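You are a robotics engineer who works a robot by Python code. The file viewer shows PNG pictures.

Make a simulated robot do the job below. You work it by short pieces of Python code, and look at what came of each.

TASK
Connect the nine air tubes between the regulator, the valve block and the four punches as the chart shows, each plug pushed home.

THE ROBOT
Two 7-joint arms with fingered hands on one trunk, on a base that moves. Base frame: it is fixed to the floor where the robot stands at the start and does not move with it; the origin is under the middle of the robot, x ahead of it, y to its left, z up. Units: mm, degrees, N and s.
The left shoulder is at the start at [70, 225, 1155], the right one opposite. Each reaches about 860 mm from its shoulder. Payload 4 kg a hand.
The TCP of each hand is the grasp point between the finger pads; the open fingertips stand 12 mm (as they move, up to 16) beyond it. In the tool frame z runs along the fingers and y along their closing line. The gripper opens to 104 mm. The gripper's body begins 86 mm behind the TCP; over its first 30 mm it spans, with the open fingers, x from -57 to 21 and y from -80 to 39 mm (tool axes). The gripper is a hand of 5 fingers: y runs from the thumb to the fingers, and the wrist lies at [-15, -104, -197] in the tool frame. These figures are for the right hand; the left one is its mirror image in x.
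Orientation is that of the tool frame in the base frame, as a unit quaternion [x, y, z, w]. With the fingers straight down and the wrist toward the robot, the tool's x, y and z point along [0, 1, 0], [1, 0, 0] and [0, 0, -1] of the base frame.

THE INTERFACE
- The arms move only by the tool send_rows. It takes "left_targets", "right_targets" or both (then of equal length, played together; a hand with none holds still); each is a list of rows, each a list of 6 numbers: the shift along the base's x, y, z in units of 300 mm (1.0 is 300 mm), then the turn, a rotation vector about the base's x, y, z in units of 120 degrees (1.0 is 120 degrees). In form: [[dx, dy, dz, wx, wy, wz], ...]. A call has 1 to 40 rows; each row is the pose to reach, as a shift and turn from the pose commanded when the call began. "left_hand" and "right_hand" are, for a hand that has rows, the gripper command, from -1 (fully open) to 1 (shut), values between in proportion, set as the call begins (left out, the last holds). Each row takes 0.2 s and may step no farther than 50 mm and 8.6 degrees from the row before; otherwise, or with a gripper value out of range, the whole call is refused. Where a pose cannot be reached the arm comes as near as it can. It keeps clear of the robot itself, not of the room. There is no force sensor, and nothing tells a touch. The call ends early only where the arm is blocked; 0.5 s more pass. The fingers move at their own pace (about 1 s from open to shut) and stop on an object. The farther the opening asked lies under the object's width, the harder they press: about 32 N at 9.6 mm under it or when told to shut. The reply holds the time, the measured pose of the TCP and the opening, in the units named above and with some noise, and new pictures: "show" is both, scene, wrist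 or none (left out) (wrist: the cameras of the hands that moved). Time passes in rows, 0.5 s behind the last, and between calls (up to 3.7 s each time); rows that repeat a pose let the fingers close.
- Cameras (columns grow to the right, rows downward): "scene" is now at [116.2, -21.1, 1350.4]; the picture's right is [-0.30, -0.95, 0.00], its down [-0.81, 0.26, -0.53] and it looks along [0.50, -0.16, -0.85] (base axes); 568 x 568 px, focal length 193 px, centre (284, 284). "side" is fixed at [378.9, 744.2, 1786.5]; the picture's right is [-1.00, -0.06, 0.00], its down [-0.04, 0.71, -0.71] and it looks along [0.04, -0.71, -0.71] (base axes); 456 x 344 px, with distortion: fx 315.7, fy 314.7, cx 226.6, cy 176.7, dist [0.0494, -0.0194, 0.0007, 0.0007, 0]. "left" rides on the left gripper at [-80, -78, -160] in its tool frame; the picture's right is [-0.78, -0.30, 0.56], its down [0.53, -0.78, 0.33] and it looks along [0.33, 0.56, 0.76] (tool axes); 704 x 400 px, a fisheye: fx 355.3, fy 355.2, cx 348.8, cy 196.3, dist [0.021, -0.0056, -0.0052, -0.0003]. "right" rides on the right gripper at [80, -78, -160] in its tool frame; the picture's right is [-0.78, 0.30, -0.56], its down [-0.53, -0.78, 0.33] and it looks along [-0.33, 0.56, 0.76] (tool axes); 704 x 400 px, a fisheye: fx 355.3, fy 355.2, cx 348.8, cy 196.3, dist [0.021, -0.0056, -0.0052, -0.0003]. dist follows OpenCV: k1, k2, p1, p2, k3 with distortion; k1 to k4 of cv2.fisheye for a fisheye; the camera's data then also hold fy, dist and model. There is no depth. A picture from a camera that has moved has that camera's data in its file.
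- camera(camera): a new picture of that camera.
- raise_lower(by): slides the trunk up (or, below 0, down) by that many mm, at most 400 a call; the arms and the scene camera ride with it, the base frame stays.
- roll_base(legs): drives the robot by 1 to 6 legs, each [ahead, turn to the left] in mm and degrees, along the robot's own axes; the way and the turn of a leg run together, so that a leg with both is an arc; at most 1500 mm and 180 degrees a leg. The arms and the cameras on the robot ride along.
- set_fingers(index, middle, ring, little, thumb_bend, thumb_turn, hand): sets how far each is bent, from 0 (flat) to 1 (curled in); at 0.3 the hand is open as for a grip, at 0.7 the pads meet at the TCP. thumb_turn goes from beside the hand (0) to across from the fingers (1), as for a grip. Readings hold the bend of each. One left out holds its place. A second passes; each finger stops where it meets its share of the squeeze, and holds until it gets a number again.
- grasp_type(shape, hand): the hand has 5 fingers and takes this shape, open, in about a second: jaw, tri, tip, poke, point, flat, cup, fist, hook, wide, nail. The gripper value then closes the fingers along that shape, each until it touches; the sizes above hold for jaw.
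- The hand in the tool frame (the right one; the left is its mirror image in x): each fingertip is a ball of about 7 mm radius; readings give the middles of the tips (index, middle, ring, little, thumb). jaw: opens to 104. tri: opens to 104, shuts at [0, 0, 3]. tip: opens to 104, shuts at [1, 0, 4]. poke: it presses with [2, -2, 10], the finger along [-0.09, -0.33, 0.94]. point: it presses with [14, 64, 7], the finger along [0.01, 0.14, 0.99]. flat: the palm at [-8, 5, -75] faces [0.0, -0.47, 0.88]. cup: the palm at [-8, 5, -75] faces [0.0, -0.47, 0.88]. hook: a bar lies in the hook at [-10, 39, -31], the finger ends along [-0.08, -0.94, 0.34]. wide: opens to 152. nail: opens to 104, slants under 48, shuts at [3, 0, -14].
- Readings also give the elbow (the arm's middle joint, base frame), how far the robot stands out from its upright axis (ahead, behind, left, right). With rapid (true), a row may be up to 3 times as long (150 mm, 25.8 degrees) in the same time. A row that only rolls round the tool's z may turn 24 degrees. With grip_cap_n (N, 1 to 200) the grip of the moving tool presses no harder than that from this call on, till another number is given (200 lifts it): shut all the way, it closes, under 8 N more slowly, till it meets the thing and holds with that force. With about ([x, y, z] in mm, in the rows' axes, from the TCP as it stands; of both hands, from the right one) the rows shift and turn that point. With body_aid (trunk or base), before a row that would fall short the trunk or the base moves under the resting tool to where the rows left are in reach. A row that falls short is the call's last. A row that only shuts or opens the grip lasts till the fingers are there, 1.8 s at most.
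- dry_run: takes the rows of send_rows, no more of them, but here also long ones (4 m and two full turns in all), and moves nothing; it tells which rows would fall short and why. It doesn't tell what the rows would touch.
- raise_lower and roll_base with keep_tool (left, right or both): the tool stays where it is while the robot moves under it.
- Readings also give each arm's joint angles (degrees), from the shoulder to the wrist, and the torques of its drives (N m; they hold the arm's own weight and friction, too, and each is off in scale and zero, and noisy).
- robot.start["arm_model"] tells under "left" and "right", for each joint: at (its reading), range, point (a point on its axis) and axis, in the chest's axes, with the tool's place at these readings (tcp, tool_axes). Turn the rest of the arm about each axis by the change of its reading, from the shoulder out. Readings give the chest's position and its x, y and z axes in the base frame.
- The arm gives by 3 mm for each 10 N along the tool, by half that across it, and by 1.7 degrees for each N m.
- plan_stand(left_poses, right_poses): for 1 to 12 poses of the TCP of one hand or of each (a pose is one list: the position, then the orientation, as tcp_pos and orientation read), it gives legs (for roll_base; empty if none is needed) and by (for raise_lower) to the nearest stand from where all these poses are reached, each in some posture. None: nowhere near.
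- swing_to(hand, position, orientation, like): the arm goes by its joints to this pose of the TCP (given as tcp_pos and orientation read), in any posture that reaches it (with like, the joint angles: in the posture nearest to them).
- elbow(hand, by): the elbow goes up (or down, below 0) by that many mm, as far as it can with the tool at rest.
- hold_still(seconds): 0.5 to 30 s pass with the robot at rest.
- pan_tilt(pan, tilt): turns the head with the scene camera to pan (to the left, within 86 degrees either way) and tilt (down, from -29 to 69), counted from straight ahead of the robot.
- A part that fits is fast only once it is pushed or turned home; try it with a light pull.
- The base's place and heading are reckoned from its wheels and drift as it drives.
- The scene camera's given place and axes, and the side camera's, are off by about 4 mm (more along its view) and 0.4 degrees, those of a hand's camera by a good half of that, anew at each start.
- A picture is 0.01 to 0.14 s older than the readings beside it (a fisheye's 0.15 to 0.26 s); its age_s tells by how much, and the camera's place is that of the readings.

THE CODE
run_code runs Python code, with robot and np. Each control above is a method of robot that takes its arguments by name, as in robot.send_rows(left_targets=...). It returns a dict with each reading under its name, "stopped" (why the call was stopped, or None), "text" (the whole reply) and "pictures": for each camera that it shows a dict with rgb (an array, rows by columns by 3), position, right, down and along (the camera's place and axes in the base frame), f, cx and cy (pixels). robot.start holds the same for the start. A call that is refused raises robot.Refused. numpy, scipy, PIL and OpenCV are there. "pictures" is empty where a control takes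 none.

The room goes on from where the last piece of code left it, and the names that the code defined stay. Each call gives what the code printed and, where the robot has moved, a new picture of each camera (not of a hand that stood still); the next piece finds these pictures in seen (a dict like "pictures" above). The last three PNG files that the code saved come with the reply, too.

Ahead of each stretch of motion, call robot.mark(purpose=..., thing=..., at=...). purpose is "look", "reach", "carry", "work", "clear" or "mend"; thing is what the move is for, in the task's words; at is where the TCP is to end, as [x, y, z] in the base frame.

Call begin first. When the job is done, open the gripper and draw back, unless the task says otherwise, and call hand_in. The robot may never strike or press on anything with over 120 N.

Request:
begin()

```text
The code runs in /workdir/runs/start0.
clock: 0.0
left_tcp_pos: [596.0, 132.0, 1262.4]
left_orientation: [0.707, 0.707, 0.0, 0.0]
left_finger_gap: 103.6
left_shape: jaw
left_bend: [0.3, 0.3, 0.3, 0.3, 0.3, 0.97]
left_fingertips: [[-6.1, 58.0, 2.6], [10.7, 59.3, 3.8], [27.6, 59.4, 0.1], [43.3, 57.2, -19.1], [0.4, -59.0, 2.8]]
left_joint angles: [100.1, 18.5, -44.4, 76.9, 53.4, -115.2, 39.4]
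left_joint torques: [16.33, 0.83, 5.2, 1.68, -0.48, 0.52, 0.14]
left_elbow: [379.9, 317.1, 1223.6]
right_tcp_pos: [460.5, -217.7, 1274.2]
right_orientation: [0.707, 0.707, 0.0, 0.0]
right_finger_gap: 103.4
right_shape: jaw
right_bend: [0.3, 0.3, 0.3, 0.3, 0.3, 0.97]
right_fingertips: [[6.3, 58.0, 3.6], [-11.3, 58.4, 4.2], [-28.3, 59.2, 0.4], [-42.4, 56.7, -19.8], [0.0, -59.6, 1.5]]
right_joint angles: [112.9, 45.6, -56.1, 103.7, -94.6, 115.2, -125.9]
right_joint torques: [12.45, -2.12, 5.51, -2.04, -0.66, -0.53, -0.04]
right_elbow: [288.9, -449.8, 1262.7]
trunk travel left (down, up): [-650.0, 290.0]
robot x, y, heading: [1.6, -3.4, -0.1]
stands out: [672.0, 270.0, 397.0, 529.0]
chest position: [-0.5, -0.5, 1153.8]
chest axes: [[1.0, 0.0, -0.0002], [0.0, 1.0, 0.0001], [0.0002, -0.0001, 1.0]]
head pan, tilt: [-17.7, 58.3]
at 0 s; pictures: scene, right, left, side
```

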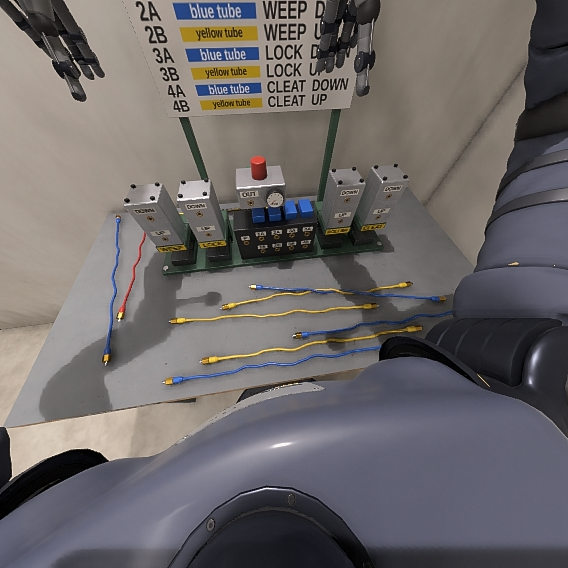

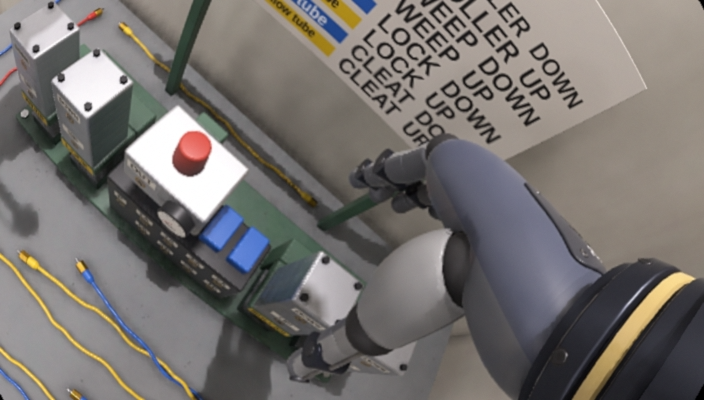

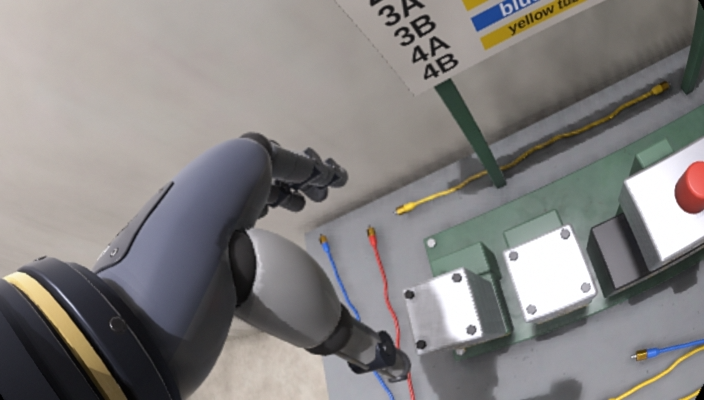

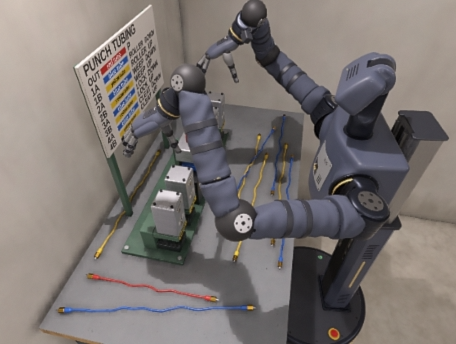

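```python
import cv2, json
from PIL import Image
st=robot.start
print(st.keys())
for k,v in st['pictures'].items():
    print(k,{a:(b if a!='rgb' else b.shape) for a,b in v.items()})
print(st['arm_model'])
def save(img,name,s=2,box=None):
    if box is not None:
        x0,y0,x1,y1=box
        img=img[y0:y1,x0:x1]
    im=cv2.resize(img,None,fx=s,fy=s,interpolation=cv2.INTER_CUBIC)
    Image.fromarray(im).save(name)
save(st['pictures']['scene']['rgb'],'a.png',4,(90,130,470,410))
save(st['pictures']['side']['rgb'],'b.png',3)
```

```text
dict_keys(['stopped', 'text', 'clock', 'left_tcp_pos', 'left_orientation', 'left_finger_gap', 'left_shape', 'left_bend', 'left_fingertips', 'left_joint angles', 'left_joint torques', 'left_elbow', 'right_tcp_pos', 'right_orientation', 'right_finger_gap', 'right_shape', 'right_bend', 'right_fingertips', 'right_joint angles', 'right_joint torques', 'right_elbow', 'trunk travel left (down, up)', 'robot x, y, heading', 'stands out', 'chest position', 'chest axes', 'head pan, tilt', 'pictures', 'arm_model'])
scene {'position': array([ 116.2,  -21.1, 1350.4]), 'right': array([-0.3038, -0.9528,  0.    ]), 'down': array([-0.8106,  0.2584, -0.5256]), 'along': array([ 0.5007, -0.1597, -0.8507]), 'f': 192.7, 'cx': 284.0, 'cy': 284.0, 'age_s': 0.136, 'rgb': (568, 568, 3)}
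right {'position': array([ 381.2, -137.3, 1435.3]), 'right': array([ 0.2956, -0.777 ,  0.5558]), 'down': array([-0.7768, -0.5342, -0.3337]), 'along': array([ 0.5562, -0.333 , -0.7615]), 'f': 355.3, 'cx': 348.8, 'cy': 196.3, 'fy': 355.2, 'dist': array([ 0.021 , -0.0056, -0.0052, -0.0003]), 'model': 'fisheye', 'age_s': 0.211, 'rgb': (400, 704, 3)}
left {'position': array([ 518.8,   51.6, 1423.4]), 'right': array([-0.2957, -0.7766, -0.5562]), 'down': array([-0.7773,  0.5341, -0.3325]), 'along': array([ 0.5554,  0.334 , -0.7616]), 'f': 355.3, 'cx': 348.8, 'cy': 196.3, 'fy': 355.2, 'dist': array([ 0.021 , -0.0056, -0.0052, -0.0003]), 'model': 'fisheye', 'age_s': 0.215, 'rgb': (400, 704, 3)}
side {'position': array([ 378.9,  744.2, 1786.5]), 'right': array([-0.9984, -0.0567,  0.    ]), 'down': array([-0.0401,  0.7066, -0.7065]), 'along': array([ 0.0401, -0.7053, -0.7077]), 'f': 315.7, 'cx': 226.6, 'cy': 176.7, 'fy': 314.7, 'dist': array([ 0.0494, -0.0194,  0.0007,  0.0007,  0.    ]), 'model': 'radial', 'age_s': 0.119, 'rgb': (344, 456, 3)}
{'left': {'at': [100.09, 18.54, -44.43, 76.92, 53.43, -115.17, 39.41], 'range': [[-66.0, 170.0], [-23.0, 147.0], [-147.0, 147.0], [2.0, 144.0], [-164.0, 164.0], [-115.0, 115.0], [-172.0, 172.0]], 'point': [[69.8, 155.1, 0.1], [69.8, 225.1, 0.1], [162.2, 256.5, 16.5], [379.7, 316.7, 69.8], [427.4, 268.9, 145.1], [491.2, 147.8, 305.4], [524.3, 147.8, 261.5]], 'axis': [[0.0, -1.0, 0.0001], [-0.1754, 0.0001, 0.9845], [-0.9334, -0.3179, -0.1663], [0.3463, -0.6771, -0.6493], [-0.3026, 0.5745, -0.7605], [-0.5069, -0.7727, -0.382], [-0.6019, 0.0, 0.7986]], 'slides': [False, False, False, False, False, False, False], 'tcp': [595.7, 132.8, 108.2], 'tool_axes': [[-0.0001, 1.0, -0.0001], [1.0, 0.0001, 0.0001], [0.0001, -0.0001, -1.0]]}, 'right': {'at':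 [112.92, 45.58, -56.13, 103.67, -94.55, 115.16, -125.87], 'range': [[-66.0, 170.0], [-23.0, 147.0], [-147.0, 147.0], [2.0, 144.0], [-164.0, 164.0], [-115.0, 115.0], [-172.0, 172.0]], 'point': [[69.8, -154.9, 0.1], [69.8, -224.9, 0.1], [133.6, -295.6, 27.1], [289.1, -449.0, 105.0], [319.8, -387.4, 179.1], [355.1, -232.7, 318.0], [388.2, -232.7, 274.1]], 'axis': [[0.0, -1.0, 0.0001], [0.3896, -0.0001, -0.921], [0.6446, -0.7142, 0.2727], [-0.69, -0.39, 0.6097], [0.1674, 0.7335, 0.6587], [-0.6472, 0.5858, -0.4879], [0.602, 0.0, -0.7985]], 'slides': [False, False, False, False, False, False, False], 'tcp': [459.5, -217.7, 120.8], 'tool_axes': [[-0.0001, 1.0, 0.0], [1.0, 0.0001, 0.0002], [0.0002, 0.0, -1.0]]}}
at 0 s; pictures: a.png, b.png
```

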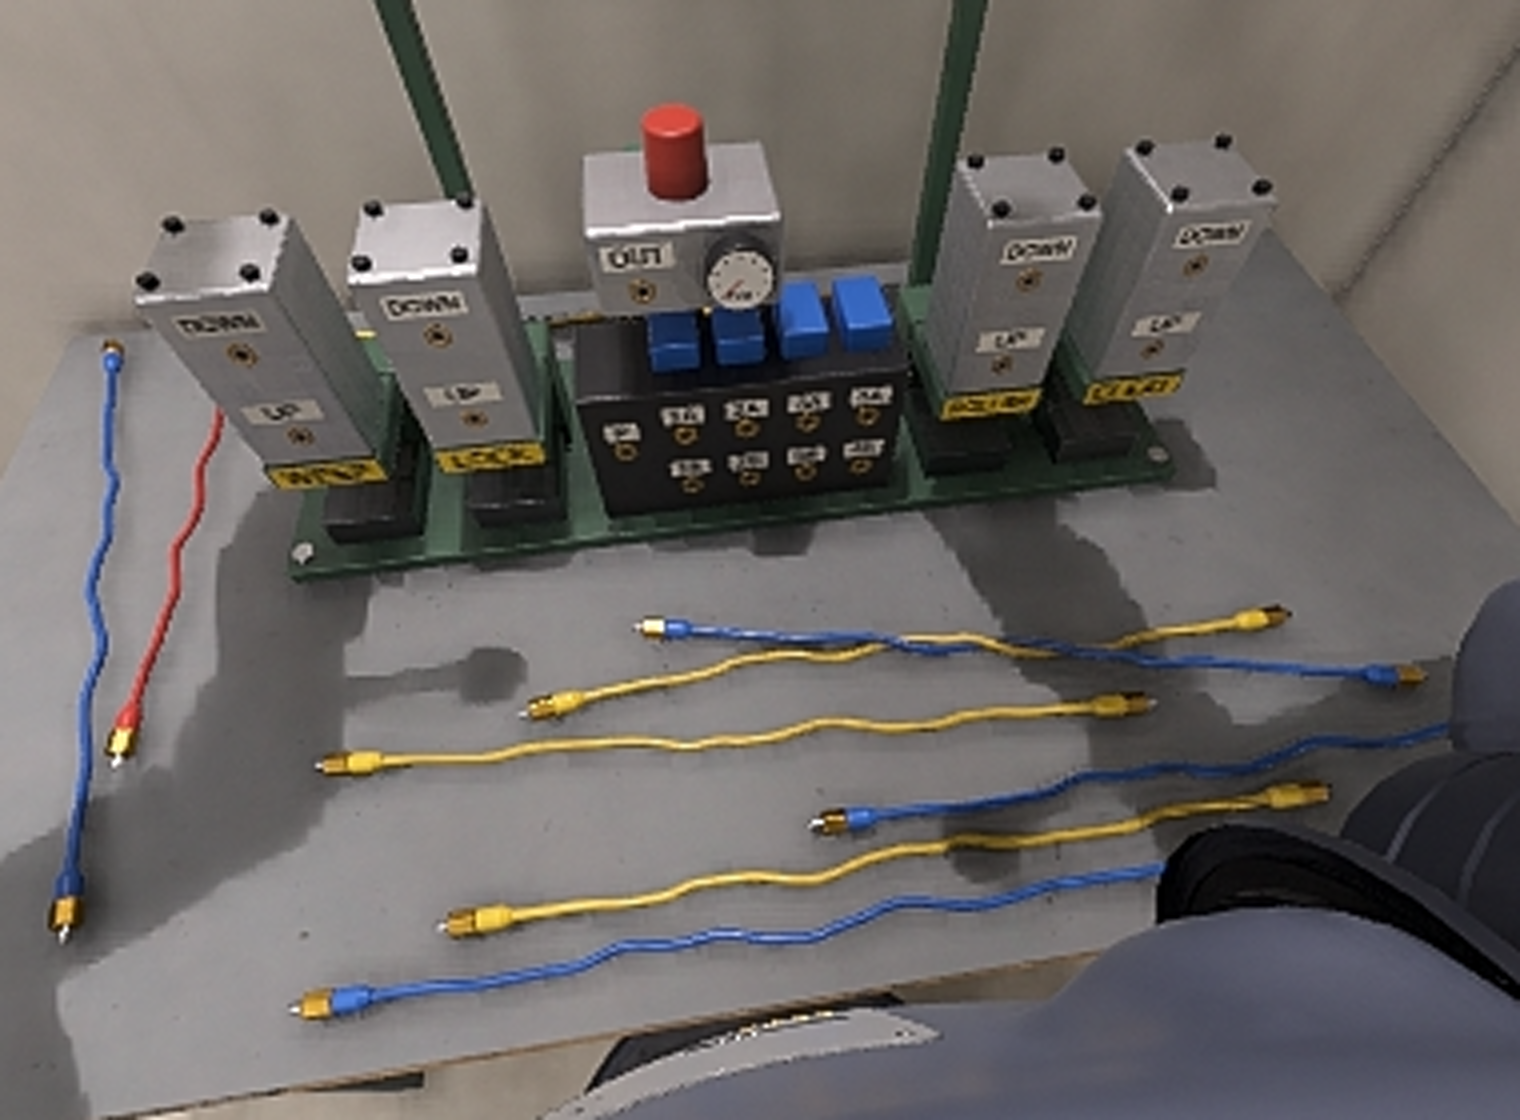

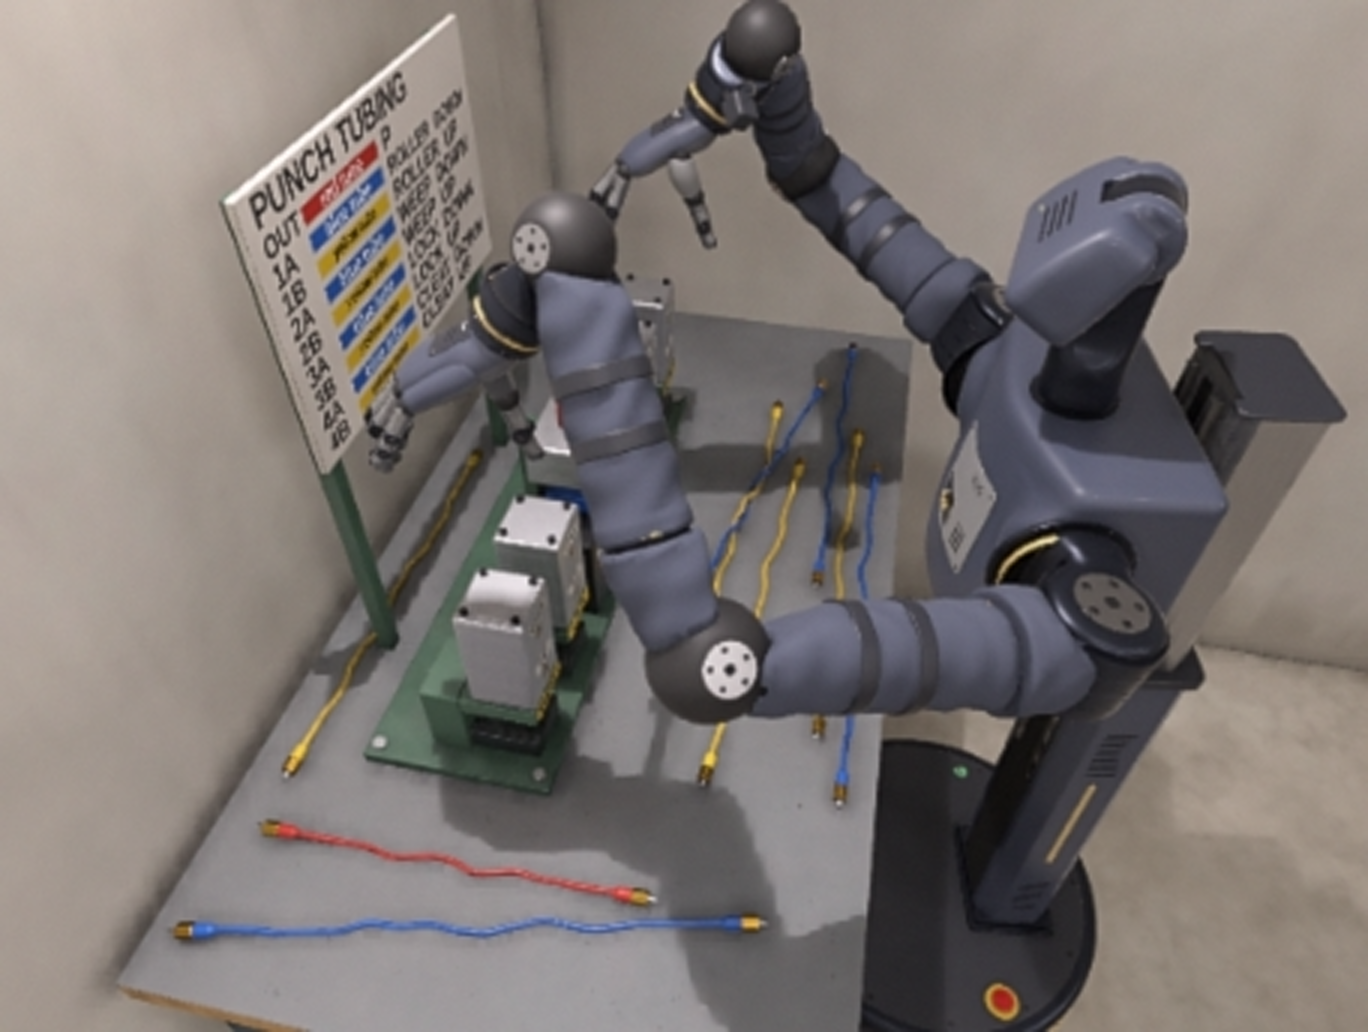

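```python
from scipy.spatial.transform import Rotation as Rot
from scipy.optimize import least_squares
np.set_printoptions(precision=2,suppress=True,linewidth=160)
def camR(c):
    R=np.array([c['right'],c['down'],c['along']],float)
    u,s,vt=np.linalg.svd(R); return u@vt
def proj(c,P):
    P=np.atleast_2d(np.array(P,float))
    X=(P-c['position'])@camR(c).T
    x=X[:,0]/X[:,2]; y=X[:,1]/X[:,2]
    m=c.get('model'); fy=c.get('fy',c['f'])
    if m=='fisheye':
        r=np.hypot(X[:,0],X[:,1]); th=np.arctan2(r,X[:,2]); k=c['dist']
        td=th*(1+k[0]*th**2+k[1]*th**4+k[2]*th**6+k[3]*th**8)
        x=X[:,0]/np.maximum(r,1e-9)*td; y=X[:,1]/np.maximum(r,1e-9)*td
    elif m=='radial':
        k1,k2,p1,p2,k3=c['dist']; r2=x*x+y*y; d=1+k1*r2+k2*r2**2+k3*r2**3
        x,y=x*d+2*p1*x*y+p2*(r2+2*x*x), y*d+p1*(r2+2*y*y)+2*p2*x*y
    return np.c_[c['f']*x+c['cx'],fy*y+c['cy']]
def ray(c,uv):
    uv=np.atleast_2d(np.array(uv,float)); fy=c.get('fy',c['f'])
    x=(uv[:,0]-c['cx'])/c['f']; y=(uv[:,1]-c['cy'])/fy
    m=c.get('model')
    if m=='fisheye':
        td=np.hypot(x,y); th=td.copy(); k=c['dist']
        for _ in range(20): th=td/(1+k[0]*th**2+k[1]*th**4+k[2]*th**6+k[3]*th**8)
        s=np.sin(th)/np.maximum(td,1e-9); D=np.c_[x*s,y*s,np.cos(th)]
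    else:
        if m=='radial':
            k1,k2,p1,p2,k3=c['dist']; x0,y0=x.copy(),y.copy()
            for _ in range(20):
                r2=x*x+y*y; d=1+k1*r2+k2*r2**2+k3*r2**3
                x,y=(x0-2*p1*x*y-p2*(r2+2*x*x))/d,(y0-p1*(r2+2*y*y)-2*p2*x*y)/d
        D=np.c_[x,y,np.ones_like(x)]; D/=np.linalg.norm(D,axis=1)[:,None]
    return D@camR(c)
def onz(c,uv,z):
    D=ray(c,uv); t=(z-c['position'][2])/D[:,2]; return c['position']+D*t[:,None]
def onplane(c,uv,p,n):
    D=ray(c,uv); t=((np.array(p)-c['position'])@n)/(D@n); return c['position']+D*t[:,None]
def tri(obs):
    A=np.zeros((3,3)); b=np.zeros(3)
    for c,uv in obs:
        d=ray(c,uv)[0]; M=np.eye(3)-np.outer(d,d); A+=M; b+=M@c['position']
    P=np.linalg.solve(A,b)
    return P,[np.round(proj(c,P)[0]-uv,1) for c,uv in obs]
def avgcam(name,n=8):
    cs=[robot.camera(camera=name)['pictures'][name] for _ in range(n)]
    c=dict(cs[-1]); c['rgb']=np.mean([x['rgb'].astype(float) for x in cs],0).round().astype(np.uint8)
    for k in ('position','right','down','along'): c[k]=np.mean([x[k] for x in cs],0)
    return c
def view(c,name,box=None,s=4,grid=20,marks=None,gamma=1.0):
    img=c['rgb'] if isinstance(c,dict) else c
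    if box is None: box=(0,0,img.shape[1],img.shape[0])
    x0,y0,x1,y1=[int(v) for v in box]; x0=max(x0,0);y0=max(y0,0);x1=min(x1,img.shape[1]);y1=min(y1,img.shape[0])
    im=cv2.resize(img[y0:y1,x0:x1],None,fx=s,fy=s,interpolation=cv2.INTER_CUBIC)
    if gamma!=1: im=(255*(im/255.)**gamma).astype(np.uint8)
    im=np.ascontiguousarray(im)
    T=lambda u,v:(int(round((u-x0+.5)*s-.5)),int(round((v-y0+.5)*s-.5)))
    if grid:
        for u in range((x0//grid+1)*grid,x1,grid):
            X=T(u,0)[0]; cv2.line(im,(X,0),(X,10),(0,255,0),1); cv2.putText(im,str(u),(X-12,22),0,0.4,(0,255,0),1)
            for v in range((y0//grid+1)*grid,y1,grid): cv2.circle(im,T(u,v),1,(0,255,0),-1)
        for v in range((y0//grid+1)*grid,y1,grid):
            Y=T(0,v)[1]; cv2.line(im,(0,Y),(10,Y),(0,255,0),1); cv2.putText(im,str(v),(12,Y+4),0,0.4,(0,255,0),1)
    if marks is not None:
        for m in marks: cv2.drawMarker(im,T(m[0],m[1]),(255,0,255),cv2.MARKER_CROSS,9,1)
    if name: Image.fromarray(im).save(name)
    return im
r=robot.camera(camera='scene'); print(r['text'])
C0={k:avgcam(k) for k in ('scene','side','left','right')}
view(C0['scene'],'a.png',(110,150,420,290),5)
view(C0['right'],'b.png',(0,0,420,400),3)
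view(C0['left'],'c.png',(290,50,704,400),3)
```

```text
taken
at 0 s; pictures: a.png, b.png, c.png
```

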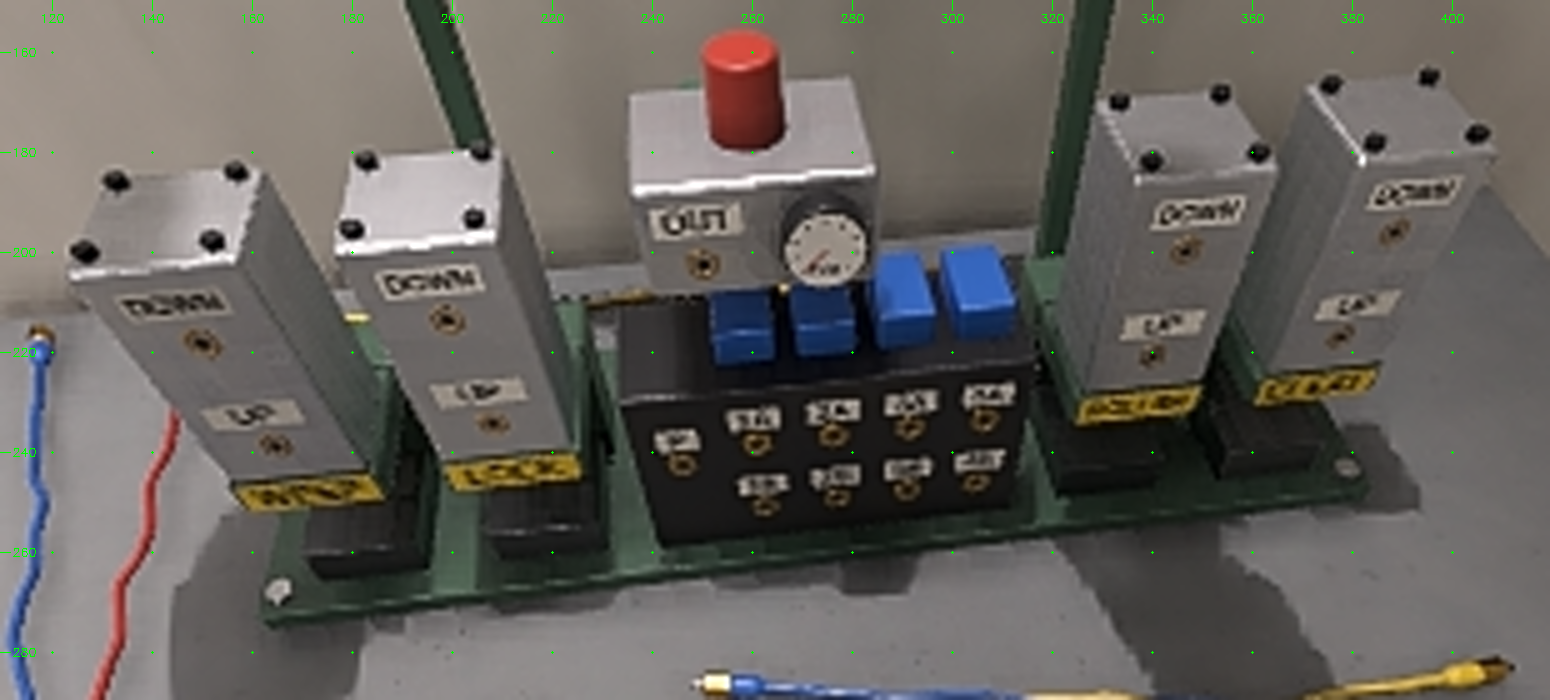

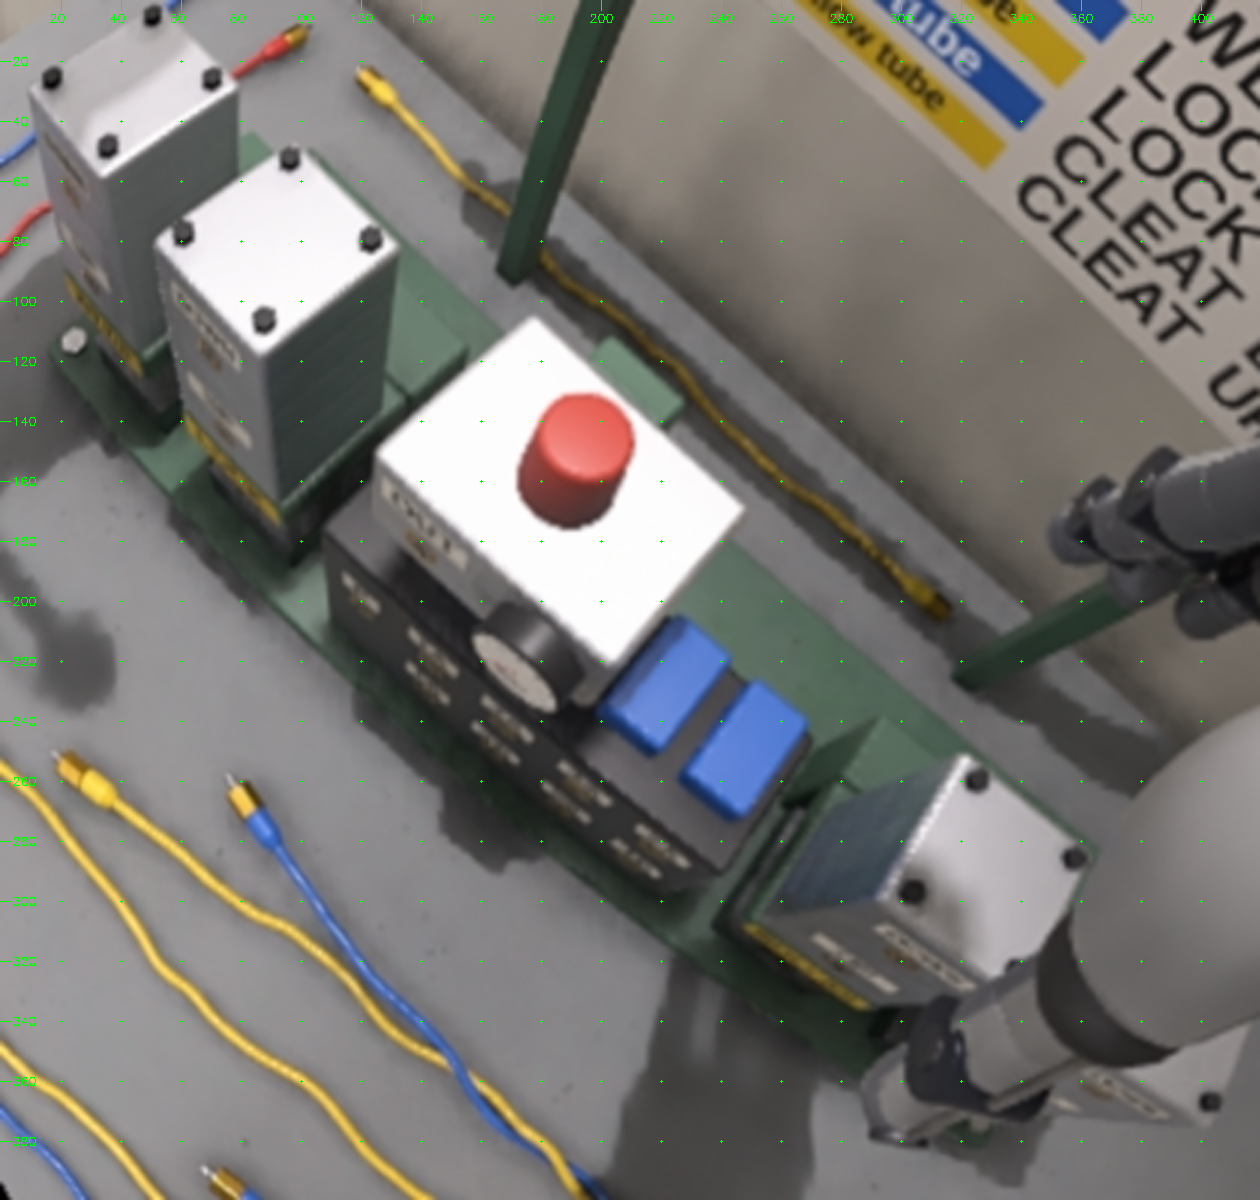

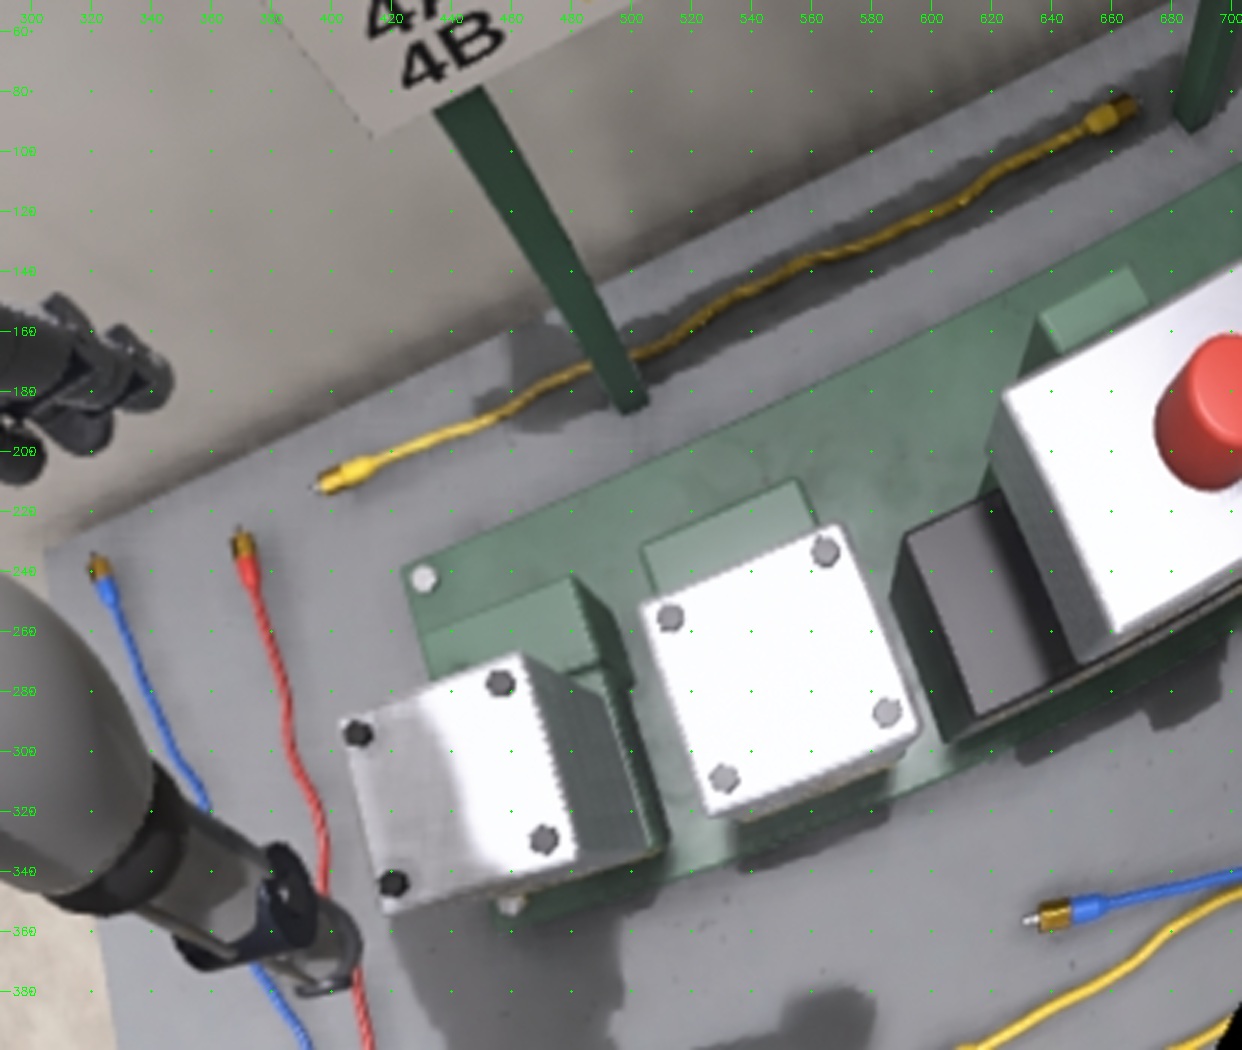

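```python
def px(o,s,p): return np.array(o)+(np.array(p,float)+.5)/s-.5
S=lambda *p:(C0['scene'],px((110,150),5,p)); Rr=lambda *p:(C0['right'],px((0,0),3,p)); L=lambda *p:(C0['left'],px((290,50),3,p)); D=lambda *p:(C0['side'],px((0,0),3,p))
S4=lambda *p:(C0['scene'],px((90,130),4,p))
pts={'W_BL':[S(117,181),Rr(152,15),L(357,733),D(465,612)],'W_BR':[S(237,172),Rr(212,78),L(501,683),D(483,573)],
'W_FL':[S(85,251),Rr(52,77),L(393,883),D(525,618)],'W_FR':[S(213,241),Rr(108,146),L(544,839),D(539,580)],
'L_BL':[S(366,161),Rr(290,158),L(670,618),D(504,535)],'L_BR':[S(481,150),Rr(371,239),L(825,552),D(519,499)],
'L_FL':[S(351,229),Rr(183,233),L(724,777),D(556,541)],'L_FR':[S(475,218),Rr(264,320),L(887,712),D(569,505)],
'R_BL':[S(1118,101),Rr(976,779)],'R_BR':[S(1220,94),Rr(1074,858)],'R_FL':[S(1151,161),Rr(912,892)],'C_FR':[S(1477,133),Rr(1210,1102)],
'boltFL':[S(279,591),Rr(73,341),L(511,903),D(539,774)],'boltBL':[L(424,579),D(379,742)],
'b1L':[S4(652,628),Rr(244,798),L(1054,915)],
'y1L':[S4(541,708),Rr(76,772)],
'redB':[Rr(295,38),L(243,545),D(270,828)],'ybackL':[Rr(369,79),L(332,480),D(292,765)],'ybackR':[Rr(937,604),L(1125,107),D(475,457)],
'blueB':[S4(114,346),L(99,568),D(184,930)],'blueF':[S4(66,913),D(751,924)],'redF':[S4(121,744),D(641,897)],
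'y2L':[S4(337,764),D(705,774)],'b3L':[S4(316,1005),D(840,792)],'b2L':[S4(833,823),D(818,578)],
'Wdown':[S(203,343),Rr(72,190)],'Ldown':[S(447,319),Rr(211,352)],'OUT':[S(703,264),Rr(422,545)],'Rdown':[S(1185,249),Rr(899,960)],'Cdown':[S(1393,232),Rr(1100,1086)]}
for k,o in pts.items():
    P,e=tri(o); print(k,P.round(1),[list(x) for x in e])
view(C0['scene'],'a.png',(90,270,470,400),4)
view(C0['side'],'b.png',(200,90,330,290),6)
view(C0['scene'],'c.png',(110,0,390,130),4)
```

```text
W_BL [ 615.3  174.8 1095.6] [[np.float64(1.3), np.float64(0.8)], [np.float64(1.3), np.float64(-1.4)], [np.float64(-1.9), np.float64(1.8)], [np.float64(0.3), np.float64(-0.2)]]
W_BR [ 607.8  123.7 1095. ] [[np.float64(1.2), np.float64(0.7)], [np.float64(1.4), np.float64(-1.5)], [np.float64(-2.7), np.float64(1.3)], [np.float64(0.6), np.float64(-0.2)]]
W_FL [ 561.   180.9 1098.1] [[np.float64(1.6), np.float64(0.6)], [np.float64(-0.1), np.float64(-0.5)], [np.float64(-0.4), np.float64(3.9)], [np.float64(-1.2), np.float64(-0.3)]]
W_FR [ 554.3  130.9 1096.6] [[np.float64(1.5), np.float64(0.7)], [np.float64(0.3), np.float64(-1.1)], [np.float64(-1.2), np.float64(3.1)], [np.float64(-0.5), np.float64(-0.3)]]
L_BL [ 598.8   67.4 1094.1] [[np.float64(1.3), np.float64(1.2)], [np.float64(0.9), np.float64(-1.5)], [np.float64(-3.1), np.float64(1.6)], [np.float64(0.3), np.float64(-0.6)]]
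L_BR [ 590.7   15.6 1095.5] [[np.float64(1.3), np.float64(0.8)], [np.float64(1.1), np.float64(-2.6)], [np.float64(-2.8), np.float64(0.9)], [np.float64(0.8), np.float64(-0.2)]]
L_FL [ 545.8   74.8 1095.5] [[np.float64(1.6), np.float64(1.0)], [np.float64(0.5), np.float64(-1.5)], [np.float64(-2.0), np.float64(3.3)], [np.float64(-0.4), np.float64(-0.6)]]
L_FR [ 538.    23.2 1096.4] [[np.float64(1.3), np.float64(0.5)], [np.float64(0.9), np.float64(-2.2)], [np.float64(-1.5), np.float64(2.5)], [np.float64(0.1), np.float64(-0.2)]]
R_BL [ 537.3 -282.6 1098.9] [[np.float64(0.9), np.float64(-0.1)], [np.float64(-1.2), np.float64(-1.4)]]
R_BR [ 529.1 -333.5 1098.4] [[np.float64(0.8), np.float64(-0.2)], [np.float64(-1.1), np.float64(-1.2)]]
R_FL [ 486.8 -275.3 1098.7] [[np.float64(0.9), np.float64(-0.1)], [np.float64(-1.3), np.float64(-1.4)]]
C_FR [ 461.1 -430.8 1099.2] [[np.float64(0.8), np.float64(-0.3)], [np.float64(-0.9), np.float64(-0.8)]]
boltFL [559.3 214.2 875. ] [[np.float64(1.2), np.float64(0.3)], [np.float64(1.2), np.float64(-1.6)], [np.float64(-2.2), np.float64(0.9)], [np.float64(0.9), np.float64(-0.2)]]
boltBL [745.3 182.3 870.7] [[np.float64(-0.4), np.float64(-0.7)], [np.float64(0.4), np.float64(0.1)]]
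b1L [420.  -25.5 867. ] [[np.float64(1.3), np.float64(-0.3)], [np.float64(0.5), np.float64(-1.2)], [np.float64(-1.6), np.float64(2.5)]]
y1L [378.3  61.7 868.2] [[np.float64(1.3), np.float64(0.1)], [np.float64(-1.4), np.float64(-1.8)]]
redB [830.6 284.  860.1] [[np.float64(2.0), np.float64(-0.9)], [np.float64(-0.7), np.float64(0.9)], [np.float64(1.0), np.float64(0.4)]]
ybackL [833.6 211.4 863.3] [[np.float64(1.8), np.float64(-0.6)], [np.float64(-0.7), np.float64(1.1)], [np.float64(0.7), np.float64(0.2)]]
ybackR [ 745.  -323.1  858.4] [[np.float64(2.2), np.float64(-0.1)], [np.float64(-2.7), np.float64(1.6)], [np.float64(0.9), np.float64(-0.3)]]
blueB [875.1 390.2 865.2] [[np.float64(0.9), np.float64(0.6)], [np.float64(-1.6), np.float64(0.2)], [np.float64(-0.0), np.float64(-0.5)]]
blueF [333.4 357.8 863.6] [[np.float64(-0.1), np.float64(0.2)], [np.float64(-0.1), np.float64(-0.1)]]
redF [441.1 338.6 864.8] [[np.float64(0.0), np.float64(-0.1)], [np.float64(0.1), np.float64(0.1)]]
y2L [382.6 200.  865.3] [[np.float64(0.1), np.float64(-0.4)], [np.float64(0.2), np.float64(0.2)]]
b3L [237.  213.3 866.1] [[np.float64(0.2), np.float64(-0.7)], [np.float64(0.4), np.float64(0.2)]]
b2L [246.2 -99.9 862. ] [[np.float64(0.0), np.float64(-0.2)], [np.float64(0.1), np.float64(0.1)]]
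Wdown [ 548.4  158.8 1055.9] [[np.float64(0.7), np.float64(0.3)], [np.float64(-0.5), np.float64(-0.9)]]
Ldown [ 530.9   51.1 1056.2] [[np.float64(0.9), np.float64(0.3)], [np.float64(-0.9), np.float64(-1.5)]]
OUT [ 511.9  -68.2 1072.3] [[np.float64(1.0), np.float64(0.2)], [np.float64(-1.2), np.float64(-1.8)]]
Rdown [ 472.1 -297.  1059.1] [[np.float64(0.8), np.float64(-0.1)], [np.float64(-1.1), np.float64(-1.3)]]
Cdown [ 459.5 -408.1 1053.8] [[np.float64(0.6), np.float64(-0.2)], [np.float64(-0.8), np.float64(-0.7)]]
at 0 s; pictures: a.png, b.png, c.png
```

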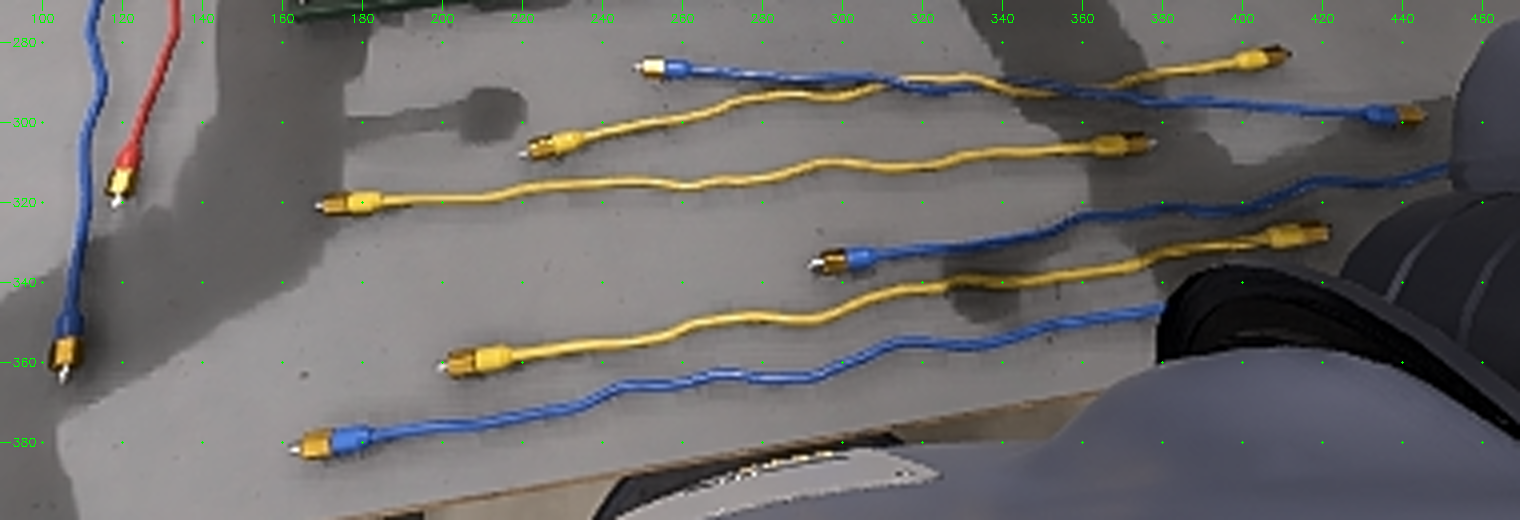

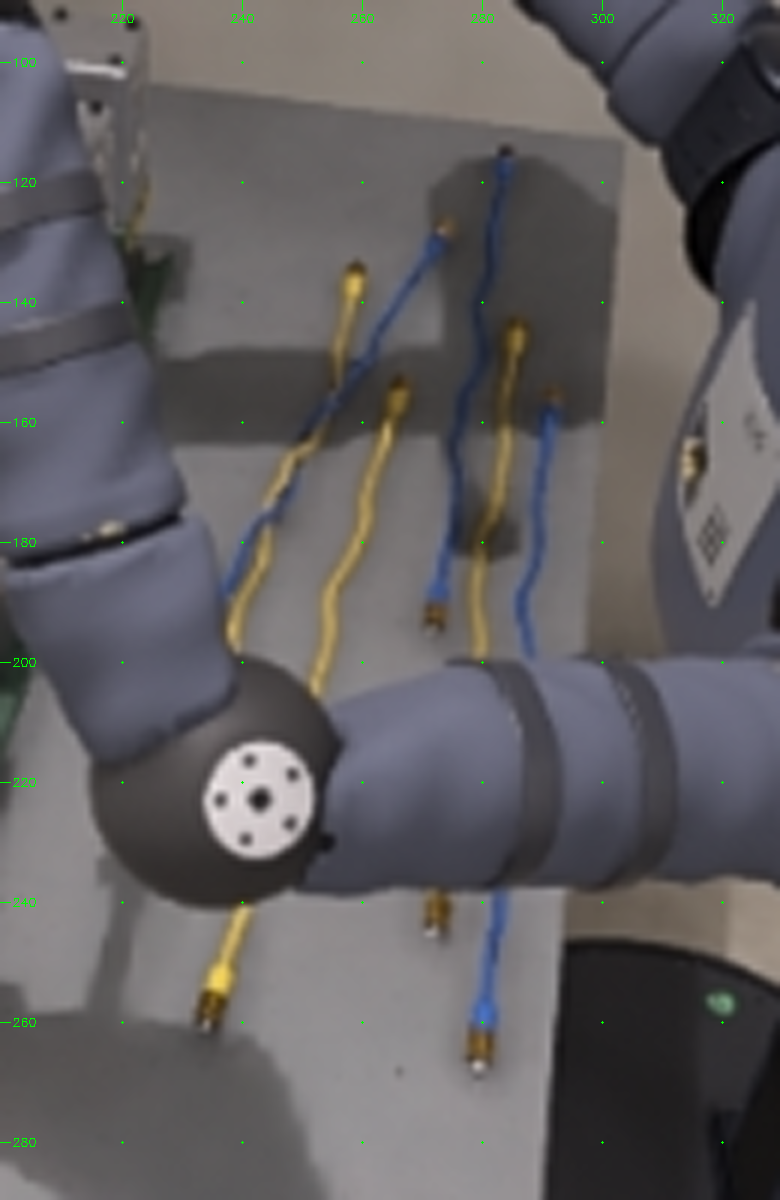

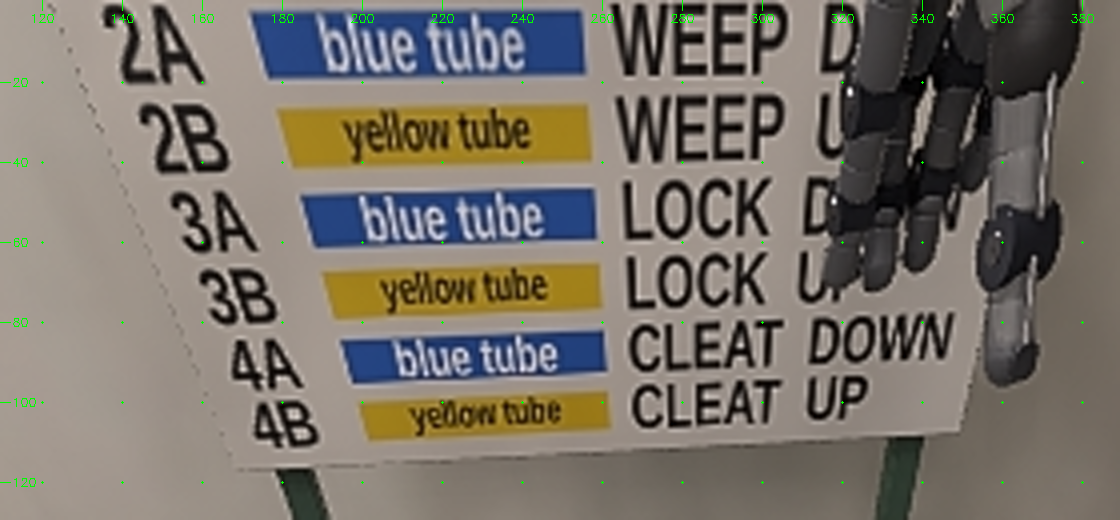

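```python
np.set_printoptions(precision=2,suppress=True,linewidth=160,legacy='1.25')
def adj(c,d):
    c=dict(c); R=camR(c); dR=Rot.from_rotvec(np.radians(d[3:])).as_matrix()
    c['position']=c['position']+d[:3]@R; R2=dR@R
    c['right'],c['down'],c['along']=R2; return c
names=['scene','side','left','right']
idn={id(C0[k]):k for k in names}
D6=lambda *p:(C0['side'],px((200,90),6,p)); S4b=lambda *p:(C0['scene'],px((90,270),4,p))
pts['b1R']=[S4b(1407,116),D6(445,228)]; pts['y1R']=[S4b(1274,56),D6(356,269)]; pts['y2R']=[S4b(1135,143),D6(399,388)]; pts['y3R']=[S4b(1316,234),D6(517,328)]
pts['y3L']=[S4b(461,364),D6(436,912)]; pts['b2L'].append(Rr(226,1184))
keys=list(pts); P0=np.array([tri(pts[k])[0] for k in keys])
plugk=['b1L','y1L','redB','ybackL','ybackR','blueB','blueF','redF','y2L','b3L','b2L','b1R','y1R','y2R','y3R','y3L']
topk=[k for k in keys if k[1]=='_']
def res(x):
    cs={k:adj(C0[k],x[6*i:6*i+6]) for i,k in enumerate(names)}
    P=x[26:].reshape(-1,3); r=[]
    for k,p in zip(keys,P):
        for c,uv in pts[k]: r+=list((proj(cs[idn[id(c)]],p)[0]-uv)/0.4)
        if k in plugk: r.append((p[2]-x[24])/0.5)
        if k in topk: r.append((p[2]-x[25])/0.5)
    for i,k in enumerate(names):
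        s=1 if i<2 else .55
        r+=list(x[6*i:6*i+3]/(np.array([2.5,2.5,4])*s))+list(x[6*i+3:6*i+6]/(0.3*s))
    return np.array(r)
sol=least_squares(res,np.r_[np.zeros(24),864,1096,P0.ravel()],loss='soft_l1')
x=sol.x; print(x[:24].reshape(4,6),x[24:26],np.sqrt(np.mean(sol.fun**2)))
CAL={k:x[6*i:6*i+6].copy() for i,k in enumerate(names)}
PT={k:p for k,p in zip(keys,x[26:].reshape(-1,3))}
for k in keys: print(k,PT[k].round(1))
CA={k:adj(C0[k],CAL[k]) for k in names}
view(C0['scene'],'a.png',(228,205,324,265),14,grid=10)
view(C0['left'],'b.png',(620,330,680,370),16,grid=10)
view(C0['right'],'c.png',(5,235,105,295),12,grid=10)
```

```text
[[ 3.86  0.81 -0.18  0.05 -0.06  0.12]
 [-1.49 -1.19 -1.02 -0.02 -0.23  0.17]
 [ 0.48  0.98  0.47  0.18  0.18 -0.13]
 [ 0.03 -1.28 -0.4   0.01 -0.18  0.01]] [ 863.06 1095.63] 0.823679970896171
W_BL [ 614.5  173.9 1095.6]
W_BR [ 606.3  122.6 1095.5]
W_FL [ 563.3  181.5 1096. ]
W_FR [ 555.1  130.6 1095.7]
L_BL [ 597.1   65.9 1095.5]
L_BR [ 588.9   14.8 1095.6]
L_FL [ 546.    73.8 1095.5]
L_FR [ 537.8   22.7 1095.6]
R_BL [ 539.9 -286.8 1095.7]
R_BR [ 531.5 -338.1 1095.6]
R_FL [ 488.6 -279.2 1095.7]
C_FR [ 462.8 -437.2 1095.7]
boltFL [557.7 213.3 874.6]
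boltBL [740.4 184.1 875.1]
b1L [420.1 -26.1 863.1]
y1L [379.   59.8 863. ]
redB [827.7 283.8 863. ]
ybackL [832.4 212.  863.2]
ybackR [ 741.5 -319.5  863.1]
blueB [872.6 390.3 863.2]
blueF [330.3 353.9 862.9]
redF [438.4 335.7 862.9]
y2L [379.7 196.8 863.1]
b3L [233.5 210.4 863.2]
b2L [ 243.9 -102.7  863. ]
Wdown [ 551.   159.1 1052.6]
Ldown [ 532.9   50.2 1053.3]
OUT [ 513.6  -70.  1069.8]
Rdown [ 473.5 -301.  1056.1]
Cdown [ 460.9 -413.2 1050.8]
b1R [ 218.6 -528.3  863.1]
y1R [ 290.1 -469.6  863.1]
y2R [ 259.  -332.2  863. ]
y3R [ 166.  -409.8  863. ]
y3L [253.  128.  863.1]
at 0 s; pictures: a.png, b.png, c.png
```

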